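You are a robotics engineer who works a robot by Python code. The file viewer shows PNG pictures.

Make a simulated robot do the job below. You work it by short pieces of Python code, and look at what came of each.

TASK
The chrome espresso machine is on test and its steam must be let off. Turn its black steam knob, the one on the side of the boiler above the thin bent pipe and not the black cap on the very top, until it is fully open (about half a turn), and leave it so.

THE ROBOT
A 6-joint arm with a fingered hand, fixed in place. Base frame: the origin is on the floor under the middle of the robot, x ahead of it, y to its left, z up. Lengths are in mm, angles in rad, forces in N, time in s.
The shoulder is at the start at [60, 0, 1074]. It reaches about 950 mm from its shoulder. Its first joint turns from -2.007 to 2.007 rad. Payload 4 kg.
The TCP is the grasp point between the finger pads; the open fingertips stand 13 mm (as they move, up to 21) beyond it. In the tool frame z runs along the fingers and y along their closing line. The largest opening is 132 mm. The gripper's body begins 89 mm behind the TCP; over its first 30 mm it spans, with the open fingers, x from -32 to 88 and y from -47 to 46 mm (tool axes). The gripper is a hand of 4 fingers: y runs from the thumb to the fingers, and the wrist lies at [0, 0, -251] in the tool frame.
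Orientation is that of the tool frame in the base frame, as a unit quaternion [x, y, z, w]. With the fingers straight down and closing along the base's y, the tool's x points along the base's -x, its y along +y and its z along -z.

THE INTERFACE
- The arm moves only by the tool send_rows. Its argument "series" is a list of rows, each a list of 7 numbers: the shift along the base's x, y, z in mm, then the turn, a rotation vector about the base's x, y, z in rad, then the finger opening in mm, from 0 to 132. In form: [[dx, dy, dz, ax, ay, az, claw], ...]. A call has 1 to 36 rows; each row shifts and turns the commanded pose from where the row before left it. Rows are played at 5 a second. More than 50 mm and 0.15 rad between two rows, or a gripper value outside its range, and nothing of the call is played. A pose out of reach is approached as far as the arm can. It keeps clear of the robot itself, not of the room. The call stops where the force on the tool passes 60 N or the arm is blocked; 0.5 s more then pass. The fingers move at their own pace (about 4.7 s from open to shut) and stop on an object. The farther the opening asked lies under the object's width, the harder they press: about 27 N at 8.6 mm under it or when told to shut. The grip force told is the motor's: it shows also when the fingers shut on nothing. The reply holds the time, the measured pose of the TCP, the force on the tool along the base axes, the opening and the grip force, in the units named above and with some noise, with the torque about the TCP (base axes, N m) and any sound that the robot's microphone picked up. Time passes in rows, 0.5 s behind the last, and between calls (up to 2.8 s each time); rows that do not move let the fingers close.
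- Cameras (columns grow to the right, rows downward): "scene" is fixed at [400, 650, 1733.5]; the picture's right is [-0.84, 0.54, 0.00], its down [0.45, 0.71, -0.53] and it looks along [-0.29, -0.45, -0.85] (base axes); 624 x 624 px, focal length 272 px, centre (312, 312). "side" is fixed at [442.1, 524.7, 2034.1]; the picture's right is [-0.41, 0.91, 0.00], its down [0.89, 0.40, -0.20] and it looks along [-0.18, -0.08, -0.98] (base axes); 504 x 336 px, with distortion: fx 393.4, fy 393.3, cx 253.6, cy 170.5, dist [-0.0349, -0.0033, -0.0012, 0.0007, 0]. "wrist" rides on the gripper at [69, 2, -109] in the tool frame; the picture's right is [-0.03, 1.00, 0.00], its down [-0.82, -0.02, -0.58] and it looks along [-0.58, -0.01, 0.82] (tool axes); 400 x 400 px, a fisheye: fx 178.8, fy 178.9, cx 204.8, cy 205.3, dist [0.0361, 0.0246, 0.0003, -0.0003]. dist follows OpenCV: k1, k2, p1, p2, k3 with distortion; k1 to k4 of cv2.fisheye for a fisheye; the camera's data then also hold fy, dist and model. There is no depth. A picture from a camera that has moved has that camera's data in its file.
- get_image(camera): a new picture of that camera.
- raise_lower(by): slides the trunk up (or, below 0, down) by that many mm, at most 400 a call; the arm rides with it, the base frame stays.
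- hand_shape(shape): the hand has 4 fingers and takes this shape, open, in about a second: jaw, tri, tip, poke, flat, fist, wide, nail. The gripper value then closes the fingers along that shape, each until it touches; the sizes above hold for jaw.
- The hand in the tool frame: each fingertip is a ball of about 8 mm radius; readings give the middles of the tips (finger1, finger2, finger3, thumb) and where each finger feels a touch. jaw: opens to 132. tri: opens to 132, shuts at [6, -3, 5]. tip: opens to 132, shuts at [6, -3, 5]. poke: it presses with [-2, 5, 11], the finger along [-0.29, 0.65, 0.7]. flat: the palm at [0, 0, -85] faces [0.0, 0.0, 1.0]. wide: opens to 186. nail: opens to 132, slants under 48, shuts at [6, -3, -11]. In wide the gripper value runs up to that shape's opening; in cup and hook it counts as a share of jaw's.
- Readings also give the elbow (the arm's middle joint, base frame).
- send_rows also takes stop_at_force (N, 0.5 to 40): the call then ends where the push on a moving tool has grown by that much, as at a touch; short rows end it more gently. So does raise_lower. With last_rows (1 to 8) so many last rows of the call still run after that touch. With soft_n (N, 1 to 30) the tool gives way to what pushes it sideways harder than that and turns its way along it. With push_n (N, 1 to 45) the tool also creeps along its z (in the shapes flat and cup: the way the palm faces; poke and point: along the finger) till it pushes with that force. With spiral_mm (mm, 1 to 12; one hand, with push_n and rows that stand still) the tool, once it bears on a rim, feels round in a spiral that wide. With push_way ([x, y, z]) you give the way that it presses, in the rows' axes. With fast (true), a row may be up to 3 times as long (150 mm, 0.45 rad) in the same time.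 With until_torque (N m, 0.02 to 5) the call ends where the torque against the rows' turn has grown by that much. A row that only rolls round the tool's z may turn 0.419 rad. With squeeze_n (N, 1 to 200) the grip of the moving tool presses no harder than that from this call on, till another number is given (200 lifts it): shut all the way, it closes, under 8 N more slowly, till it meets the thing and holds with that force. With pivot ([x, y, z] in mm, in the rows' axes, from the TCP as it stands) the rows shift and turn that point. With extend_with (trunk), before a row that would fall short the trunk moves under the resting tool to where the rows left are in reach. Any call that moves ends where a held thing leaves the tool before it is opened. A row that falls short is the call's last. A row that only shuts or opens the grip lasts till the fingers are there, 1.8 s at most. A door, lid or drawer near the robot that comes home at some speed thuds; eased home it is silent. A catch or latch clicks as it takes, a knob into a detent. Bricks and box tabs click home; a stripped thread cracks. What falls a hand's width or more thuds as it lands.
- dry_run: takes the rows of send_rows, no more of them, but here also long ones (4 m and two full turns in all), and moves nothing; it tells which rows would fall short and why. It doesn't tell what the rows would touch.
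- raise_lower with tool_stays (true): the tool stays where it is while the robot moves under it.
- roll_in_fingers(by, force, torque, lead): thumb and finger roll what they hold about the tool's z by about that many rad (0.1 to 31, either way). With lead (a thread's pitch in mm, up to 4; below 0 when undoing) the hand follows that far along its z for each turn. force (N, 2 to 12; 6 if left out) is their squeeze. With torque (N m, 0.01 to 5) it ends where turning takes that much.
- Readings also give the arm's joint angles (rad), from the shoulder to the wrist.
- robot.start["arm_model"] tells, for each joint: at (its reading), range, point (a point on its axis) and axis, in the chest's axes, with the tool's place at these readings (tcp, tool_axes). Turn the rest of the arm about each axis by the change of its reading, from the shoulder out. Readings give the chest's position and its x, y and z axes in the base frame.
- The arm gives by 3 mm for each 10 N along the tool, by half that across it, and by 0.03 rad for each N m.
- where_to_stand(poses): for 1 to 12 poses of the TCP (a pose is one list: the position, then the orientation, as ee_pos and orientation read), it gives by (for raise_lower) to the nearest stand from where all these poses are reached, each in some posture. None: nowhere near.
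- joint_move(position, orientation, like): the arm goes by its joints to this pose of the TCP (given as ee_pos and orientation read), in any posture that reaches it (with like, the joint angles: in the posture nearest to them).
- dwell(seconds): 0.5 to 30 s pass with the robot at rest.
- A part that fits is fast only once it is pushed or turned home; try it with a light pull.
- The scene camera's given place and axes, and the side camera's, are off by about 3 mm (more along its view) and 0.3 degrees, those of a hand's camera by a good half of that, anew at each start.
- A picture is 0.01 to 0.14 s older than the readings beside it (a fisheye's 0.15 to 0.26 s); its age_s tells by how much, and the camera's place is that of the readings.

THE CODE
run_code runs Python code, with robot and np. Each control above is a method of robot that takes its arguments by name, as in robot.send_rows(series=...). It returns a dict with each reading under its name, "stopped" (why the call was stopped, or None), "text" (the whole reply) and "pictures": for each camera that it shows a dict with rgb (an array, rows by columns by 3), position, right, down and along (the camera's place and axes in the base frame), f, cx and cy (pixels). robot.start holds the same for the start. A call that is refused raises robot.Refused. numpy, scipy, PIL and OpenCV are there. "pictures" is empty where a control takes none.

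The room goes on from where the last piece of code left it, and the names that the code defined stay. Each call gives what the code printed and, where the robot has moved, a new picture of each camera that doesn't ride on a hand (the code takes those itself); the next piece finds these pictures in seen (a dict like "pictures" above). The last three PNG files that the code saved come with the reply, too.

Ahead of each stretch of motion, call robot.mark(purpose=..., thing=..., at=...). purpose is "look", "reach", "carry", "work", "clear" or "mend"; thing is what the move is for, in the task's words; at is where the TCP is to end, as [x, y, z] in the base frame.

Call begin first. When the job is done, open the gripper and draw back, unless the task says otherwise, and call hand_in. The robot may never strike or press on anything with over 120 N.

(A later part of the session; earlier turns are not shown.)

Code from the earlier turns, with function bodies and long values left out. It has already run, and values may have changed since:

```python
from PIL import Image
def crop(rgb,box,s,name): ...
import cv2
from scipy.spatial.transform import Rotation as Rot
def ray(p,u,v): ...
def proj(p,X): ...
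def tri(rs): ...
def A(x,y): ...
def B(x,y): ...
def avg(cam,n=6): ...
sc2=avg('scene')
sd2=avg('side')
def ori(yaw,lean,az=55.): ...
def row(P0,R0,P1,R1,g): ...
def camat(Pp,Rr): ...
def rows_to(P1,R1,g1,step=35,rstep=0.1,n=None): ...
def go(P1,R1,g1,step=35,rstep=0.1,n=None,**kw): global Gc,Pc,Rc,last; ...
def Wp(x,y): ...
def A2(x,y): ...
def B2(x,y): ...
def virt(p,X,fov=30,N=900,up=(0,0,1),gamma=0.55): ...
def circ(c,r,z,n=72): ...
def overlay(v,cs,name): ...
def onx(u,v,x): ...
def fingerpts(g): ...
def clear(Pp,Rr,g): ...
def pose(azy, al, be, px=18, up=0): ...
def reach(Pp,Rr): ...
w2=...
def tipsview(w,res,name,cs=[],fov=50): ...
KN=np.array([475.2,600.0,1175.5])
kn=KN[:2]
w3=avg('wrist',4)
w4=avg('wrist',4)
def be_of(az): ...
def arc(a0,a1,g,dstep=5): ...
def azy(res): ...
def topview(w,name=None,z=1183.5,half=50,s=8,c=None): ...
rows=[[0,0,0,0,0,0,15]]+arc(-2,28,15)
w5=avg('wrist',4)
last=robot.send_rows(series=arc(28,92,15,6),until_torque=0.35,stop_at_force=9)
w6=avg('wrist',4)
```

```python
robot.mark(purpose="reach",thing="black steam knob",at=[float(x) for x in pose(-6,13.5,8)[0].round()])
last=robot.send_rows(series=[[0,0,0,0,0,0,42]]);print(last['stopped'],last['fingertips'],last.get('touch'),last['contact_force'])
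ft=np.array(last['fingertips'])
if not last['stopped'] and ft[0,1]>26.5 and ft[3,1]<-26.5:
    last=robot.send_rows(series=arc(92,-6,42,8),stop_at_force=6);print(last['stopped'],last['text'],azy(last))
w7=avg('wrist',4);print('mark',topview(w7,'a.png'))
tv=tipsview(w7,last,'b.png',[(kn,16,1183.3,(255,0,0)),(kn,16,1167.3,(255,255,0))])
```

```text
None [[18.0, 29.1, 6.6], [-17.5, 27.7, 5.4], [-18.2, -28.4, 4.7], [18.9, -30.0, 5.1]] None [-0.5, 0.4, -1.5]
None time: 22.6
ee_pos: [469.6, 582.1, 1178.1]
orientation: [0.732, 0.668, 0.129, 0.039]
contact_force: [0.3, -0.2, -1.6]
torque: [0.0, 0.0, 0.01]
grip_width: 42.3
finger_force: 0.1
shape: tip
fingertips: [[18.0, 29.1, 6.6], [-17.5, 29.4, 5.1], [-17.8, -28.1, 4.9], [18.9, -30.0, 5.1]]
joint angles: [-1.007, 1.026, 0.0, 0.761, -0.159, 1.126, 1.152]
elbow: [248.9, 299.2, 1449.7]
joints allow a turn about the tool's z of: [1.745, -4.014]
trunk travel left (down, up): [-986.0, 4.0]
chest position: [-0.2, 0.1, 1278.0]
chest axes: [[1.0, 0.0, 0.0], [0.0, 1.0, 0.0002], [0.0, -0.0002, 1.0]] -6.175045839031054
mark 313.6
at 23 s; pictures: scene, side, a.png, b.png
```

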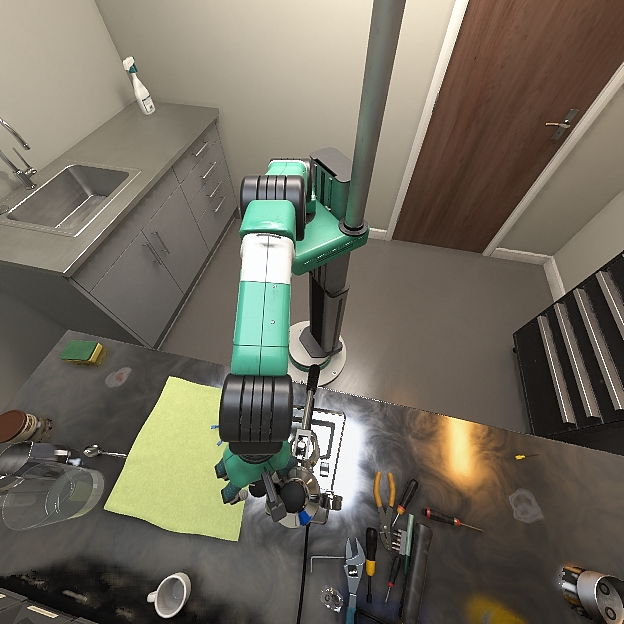

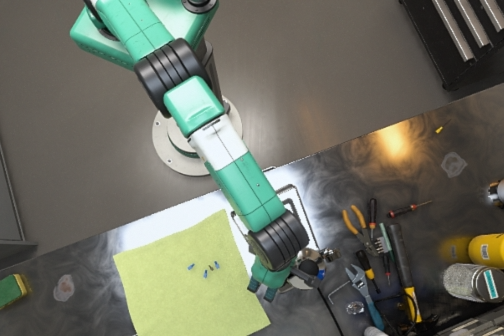

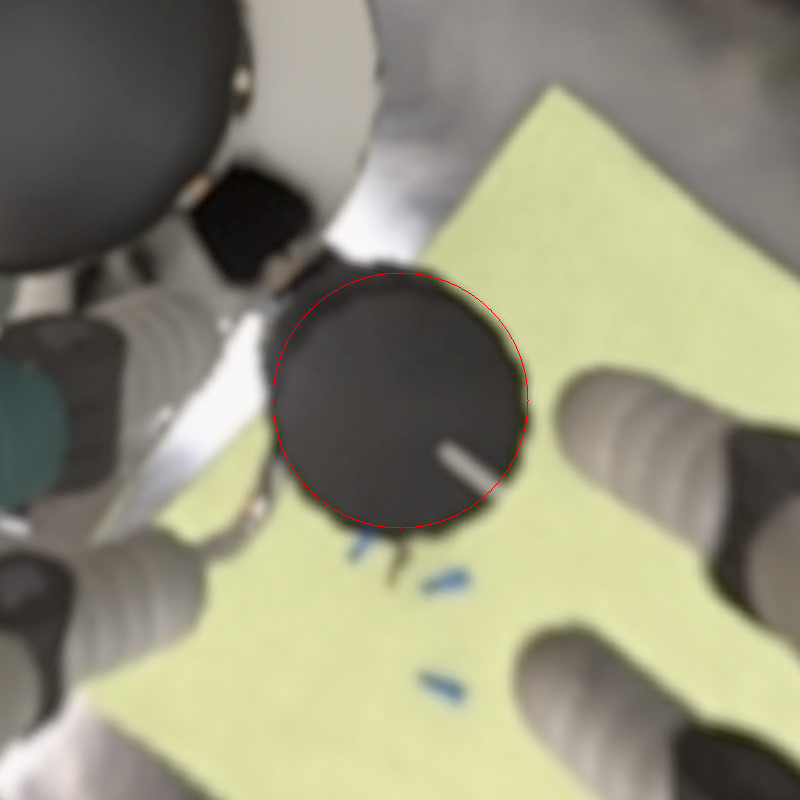

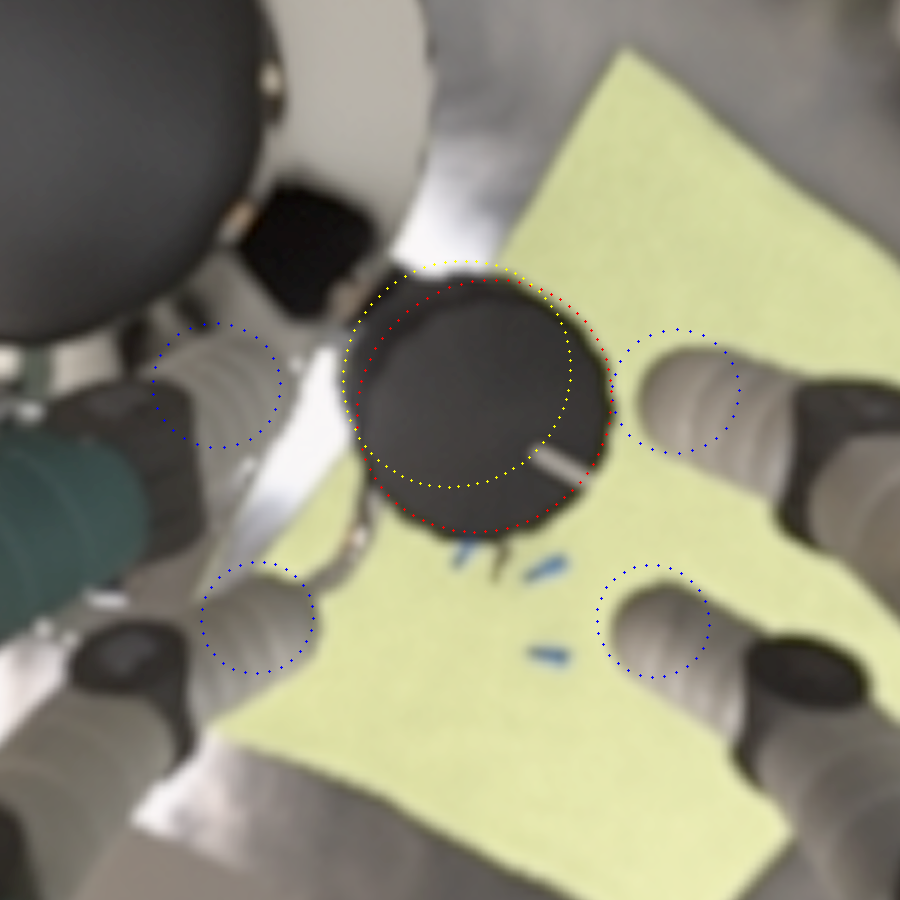

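```python
last=robot.send_rows(series=[[0.7,0,0,0,0,0,38],[0,0,0,0,0,0,15],[0,0,0,0,0,0,15]],squeeze_n=20);print(last['stopped'],last['fingertips'],last.get('touch'),last['contact_force'],last['finger_force'])
ft=np.array(last['fingertips'])
if not last['stopped'] and last['finger_force']>12 and ft[0,1]-ft[3,1]>42:
    robot.mark(purpose="work",thing="black steam knob",at=[float(x) for x in pose(88,13.5,be_of(88))[0].round()])
    last=robot.send_rows(series=arc(-6,72,15,6)+arc(72,95,15,2.5),until_torque=0.2,stop_at_force=9);print(last['stopped'],last['text'],azy(last))
w8=avg('wrist',4);print('mark',topview(w8,'a.png'))
crop(w8['rgb'],(0,0,400,400),2,'c.png')
```

```text
None [[17.9, 23.2, 5.4], [-18.1, 6.0, 0.1], [-18.4, -4.6, -0.2], [19.0, -22.2, 4.9]] [[17.6, 19.1, 5.2], None, None, [18.0, -16.9, 6.9]] [0.3, 1.1, 0.2] 20.6
stopped in row 22: the torque grew by the amount asked; the commanded pose is now the measured one time: 29.1
ee_pos: [488.4, 597.6, 1181.4]
orientation: [0.011, 0.991, 0.111, 0.07]
contact_force: [-1.5, -1.5, 0.4]
torque: [-0.11, 0.11, -0.24]
grip_width: 24.3
finger_force: 20.1
shape: tip
fingertips: [[18.2, 21.9, 4.9], [-18.1, 6.0, 0.1], [-18.4, -4.6, -0.2], [20.2, -21.6, 4.9]]
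touch: [[17.9, 16.9, 4.2], -, -, [19.0, -18.4, 5.9]]
joint angles: [-0.942, 1.133, 0.0, 0.513, 0.016, 1.234, -0.609]
elbow: [274.6, 294.3, 1409.1]
joints allow a turn about the tool's z of: [3.491, -2.269]
trunk travel left (down, up): [-985.0, 5.0]
chest position: [-0.6, 0.2, 1278.1]
chest axes: [[1.0, 0.0, 0.0003], [0.0, 1.0, 0.0002], [-0.0003, -0.0002, 1.0]]
stopped in row 22: the torque grew by the amount asked; the commanded pose is now the measured one 89.63184517650377
mark 46.3
at 29 s; pictures: scene, side, a.png, c.png
```

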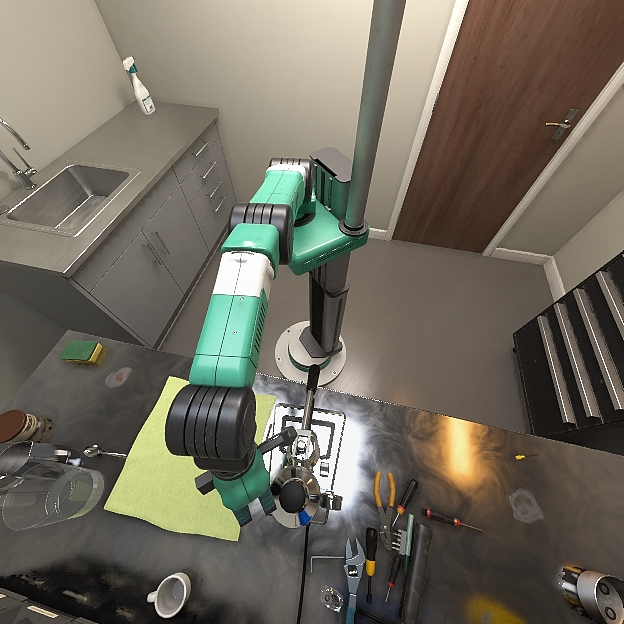

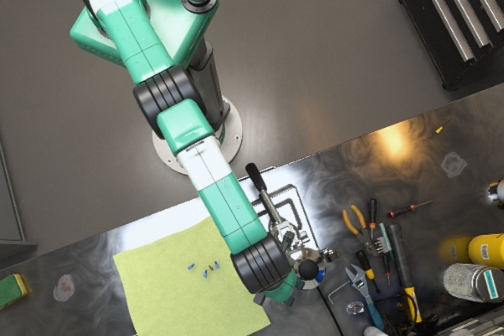

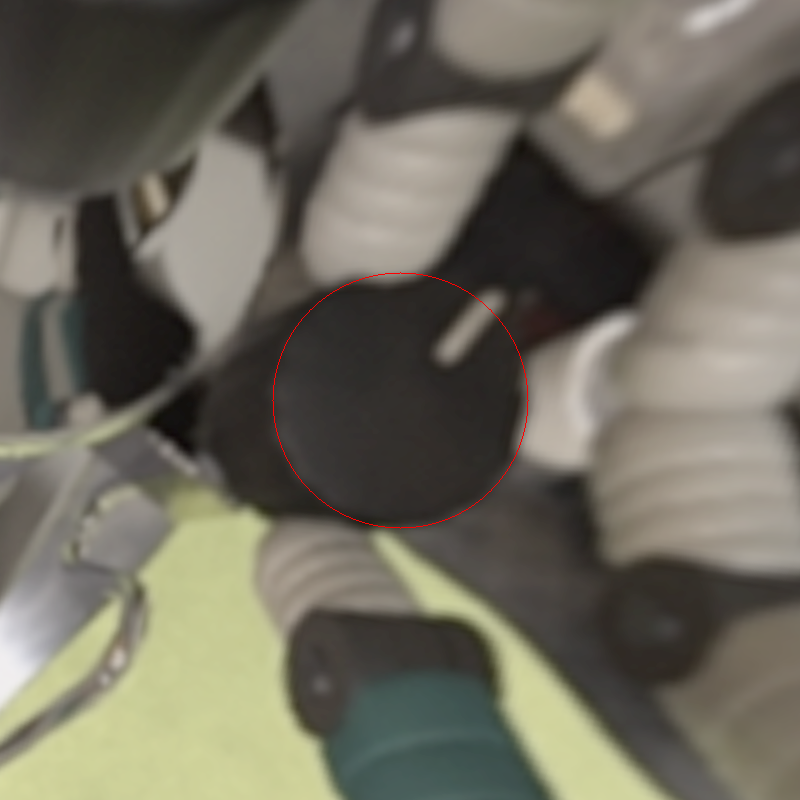

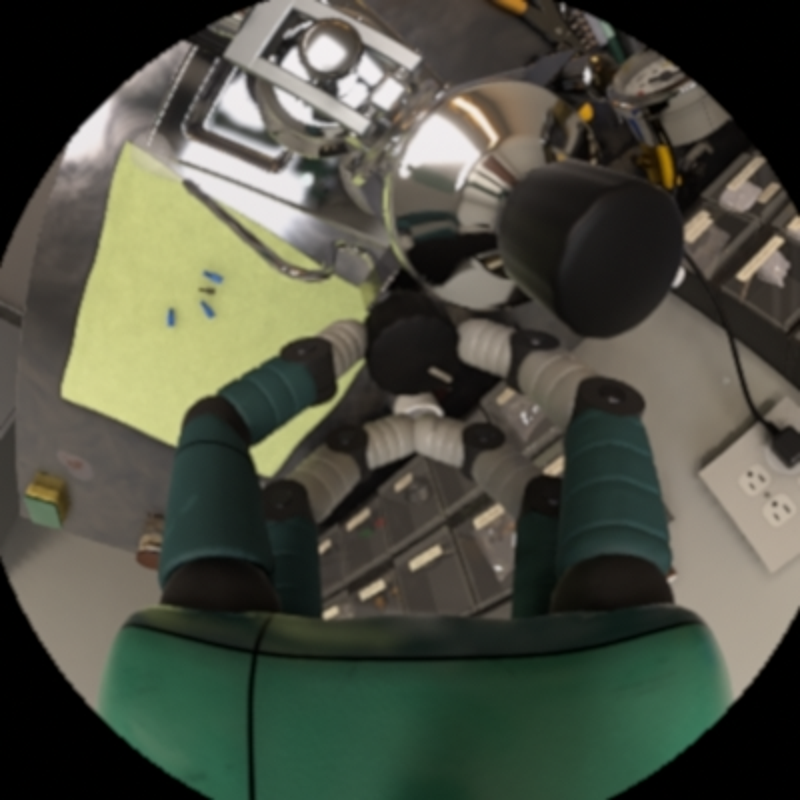

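```python
Pc=np.array(last['ee_pos']);Rc=Rot.from_quat(last['orientation'])
steps=[[-2,-4,12],[-3,-6,15],[-6,-12,20],[-12,-22,22],[-18,-28,18],[-18,-28,14],[-14,-22,9]]
pts=Pc+np.cumsum(steps,0)
cl=[clear(p,Rc,44) for p in pts];print(clear(Pc,Rc,44),cl,[reach(p,Rc) for p in pts])
rows=[s+[0,0,0,44] for s in steps]
t=robot.dry_run(series=rows)['text'];print(t)
if 'every row' in t and min(cl)>3:
    robot.mark(purpose="clear",thing="black steam knob",at=[float(x) for x in pts[-1].round()])
    last=robot.send_rows(series=[[0,0,0,0,0,0,44]]);print(last['stopped'],last['fingertips'],last.get('touch'))
    if not last['stopped'] and not last.get('touch'):
        last=robot.send_rows(series=rows);print(last['stopped'],last['text'])
sc3=avg('scene',4);sd3=avg('side',4)
def pair(a,b,box,s,name):
    im=np.hstack([a[box[1]:box[3],box[0]:box[2]],b[box[1]:box[3],box[0]:box[2]]]);crop(im,(0,0,im.shape[1],im.shape[0]),s,name)
pair(sc2['rgb'],sc3['rgb'],(230,350,370,550),4,'a.png');pair(sd2['rgb'],sd3['rgb'],(220,150,360,310),4,'b.png')
```

```text
3.0 [np.float64(4.7), np.float64(9.0), np.float64(19.7), np.float64(44.2), np.float64(75.6), np.float64(107.9), np.float64(133.2)] [np.float64(684.0), np.float64(681.2), np.float64(673.9), np.float64(657.0), np.float64(632.1), np.float64(606.9), np.float64(587.1)]
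every row is in reach
fingertips at the last pose, as now bent (base frame): [[400.0, 499.0, 1289.0], [435.0, 481.0, 1295.0], [435.0, 471.0, 1293.0], [398.0, 457.0, 1279.0]]
None [[18.3, 30.9, 6.2], [-18.4, 29.3, 5.2], [-17.9, -28.9, 4.9], [18.2, -30.5, 5.0]] None
None time: 32.4
ee_pos: [416.8, 476.6, 1292.1]
orientation: [0.011, 0.991, 0.113, 0.071]
contact_force: [0.3, 0.4, 1.0]
torque: [-0.02, 0.01, 0.0]
grip_width: 44.6
finger_force: 0.0
shape: tip
fingertips: [[18.3, 30.9, 6.2], [-18.4, 30.7, 6.4], [-18.4, -29.8, 5.2], [18.2, -30.5, 5.0]]
joint angles: [-0.92, 0.541, 0.0, 1.346, 0.024, 0.988, -0.641]
elbow: [200.5, 184.5, 1595.9]
joints allow a turn about the tool's z of: [3.665, -2.269]
trunk travel left (down, up): [-985.0, 5.0]
chest position: [0.1, 0.8, 1278.0]
chest axes: [[1.0, 0.0, -0.0002], [0.0, 1.0, -0.0004], [0.0002, 0.0004, 1.0]]
at 32 s; pictures: scene, side, a.png, b.png
```

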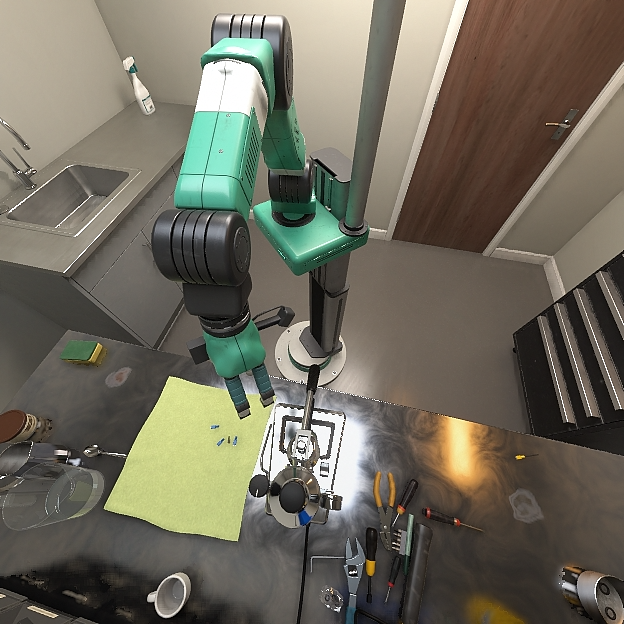

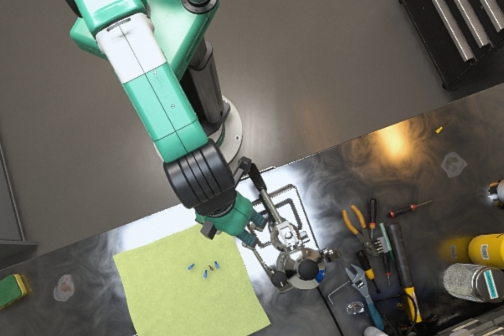

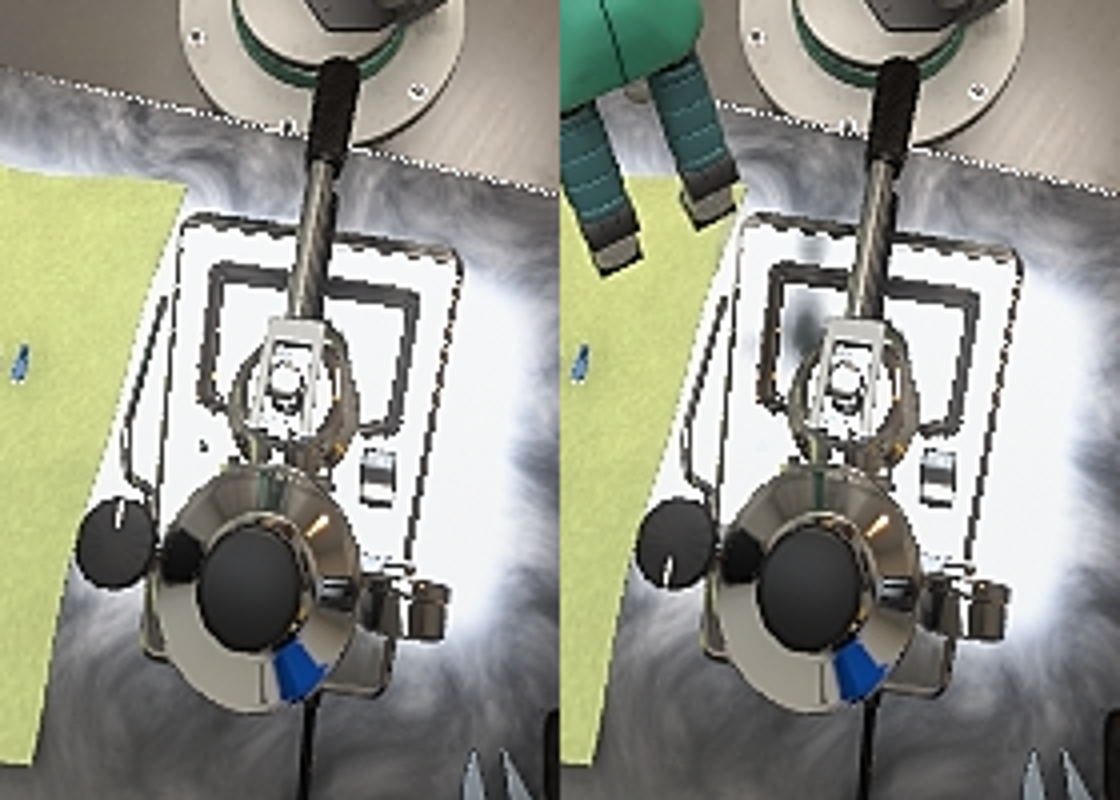

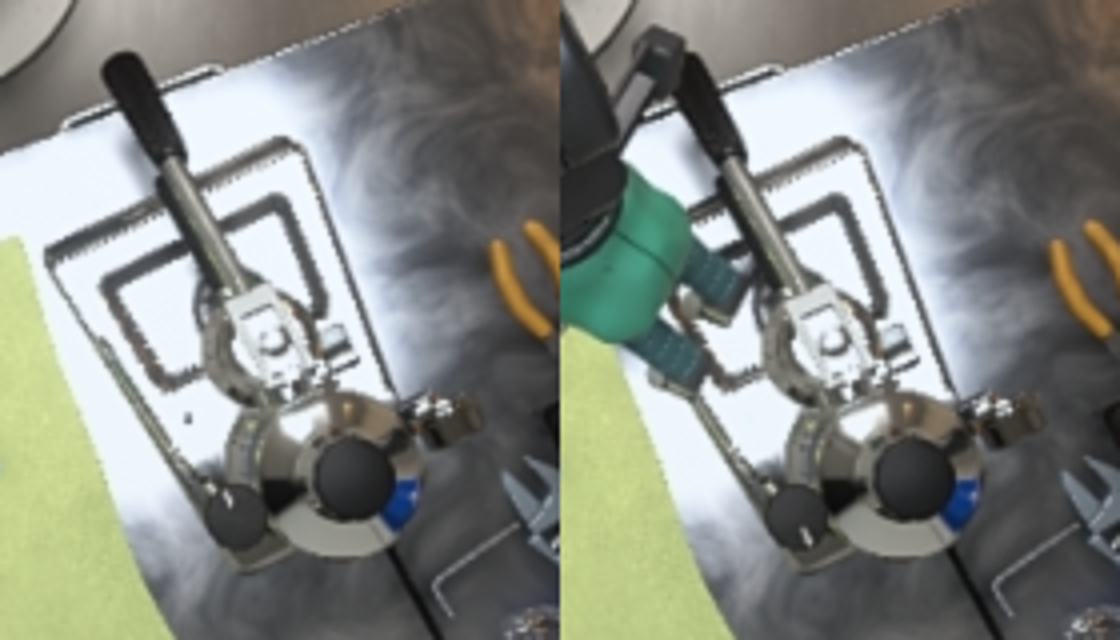

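```python
X,_=tri([ray(sc2,230+204/4-.5,350+445/4-.5),ray(sd2,220+188/4-.5,150+417/4-.5),ray(w6,308/2-.5,174/2-.5)]);print(X,_)
w9=avg('wrist',4)
Image.fromarray(np.hstack([virt(q,X,fov=22,N=400,gamma=1,up=(0.7,0.7,0))['rgb'] for q in (w6,w8,w9)])).save('a.png')
```

```text
[437.9 563.  937.9] [np.float64(3.9), np.float64(6.0), np.float64(2.6)]
at 32 s; pictures: a.png
```

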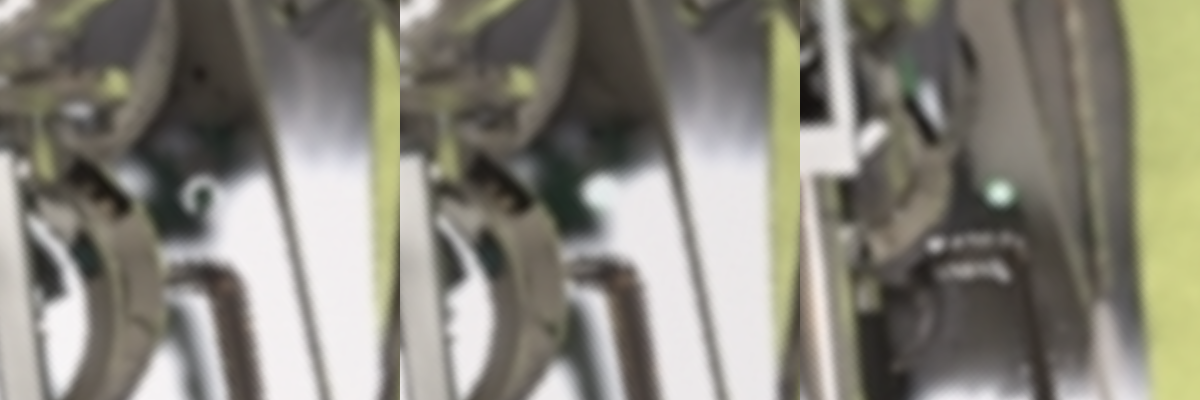

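Request:
hand_in()

```text
Handed in.
```

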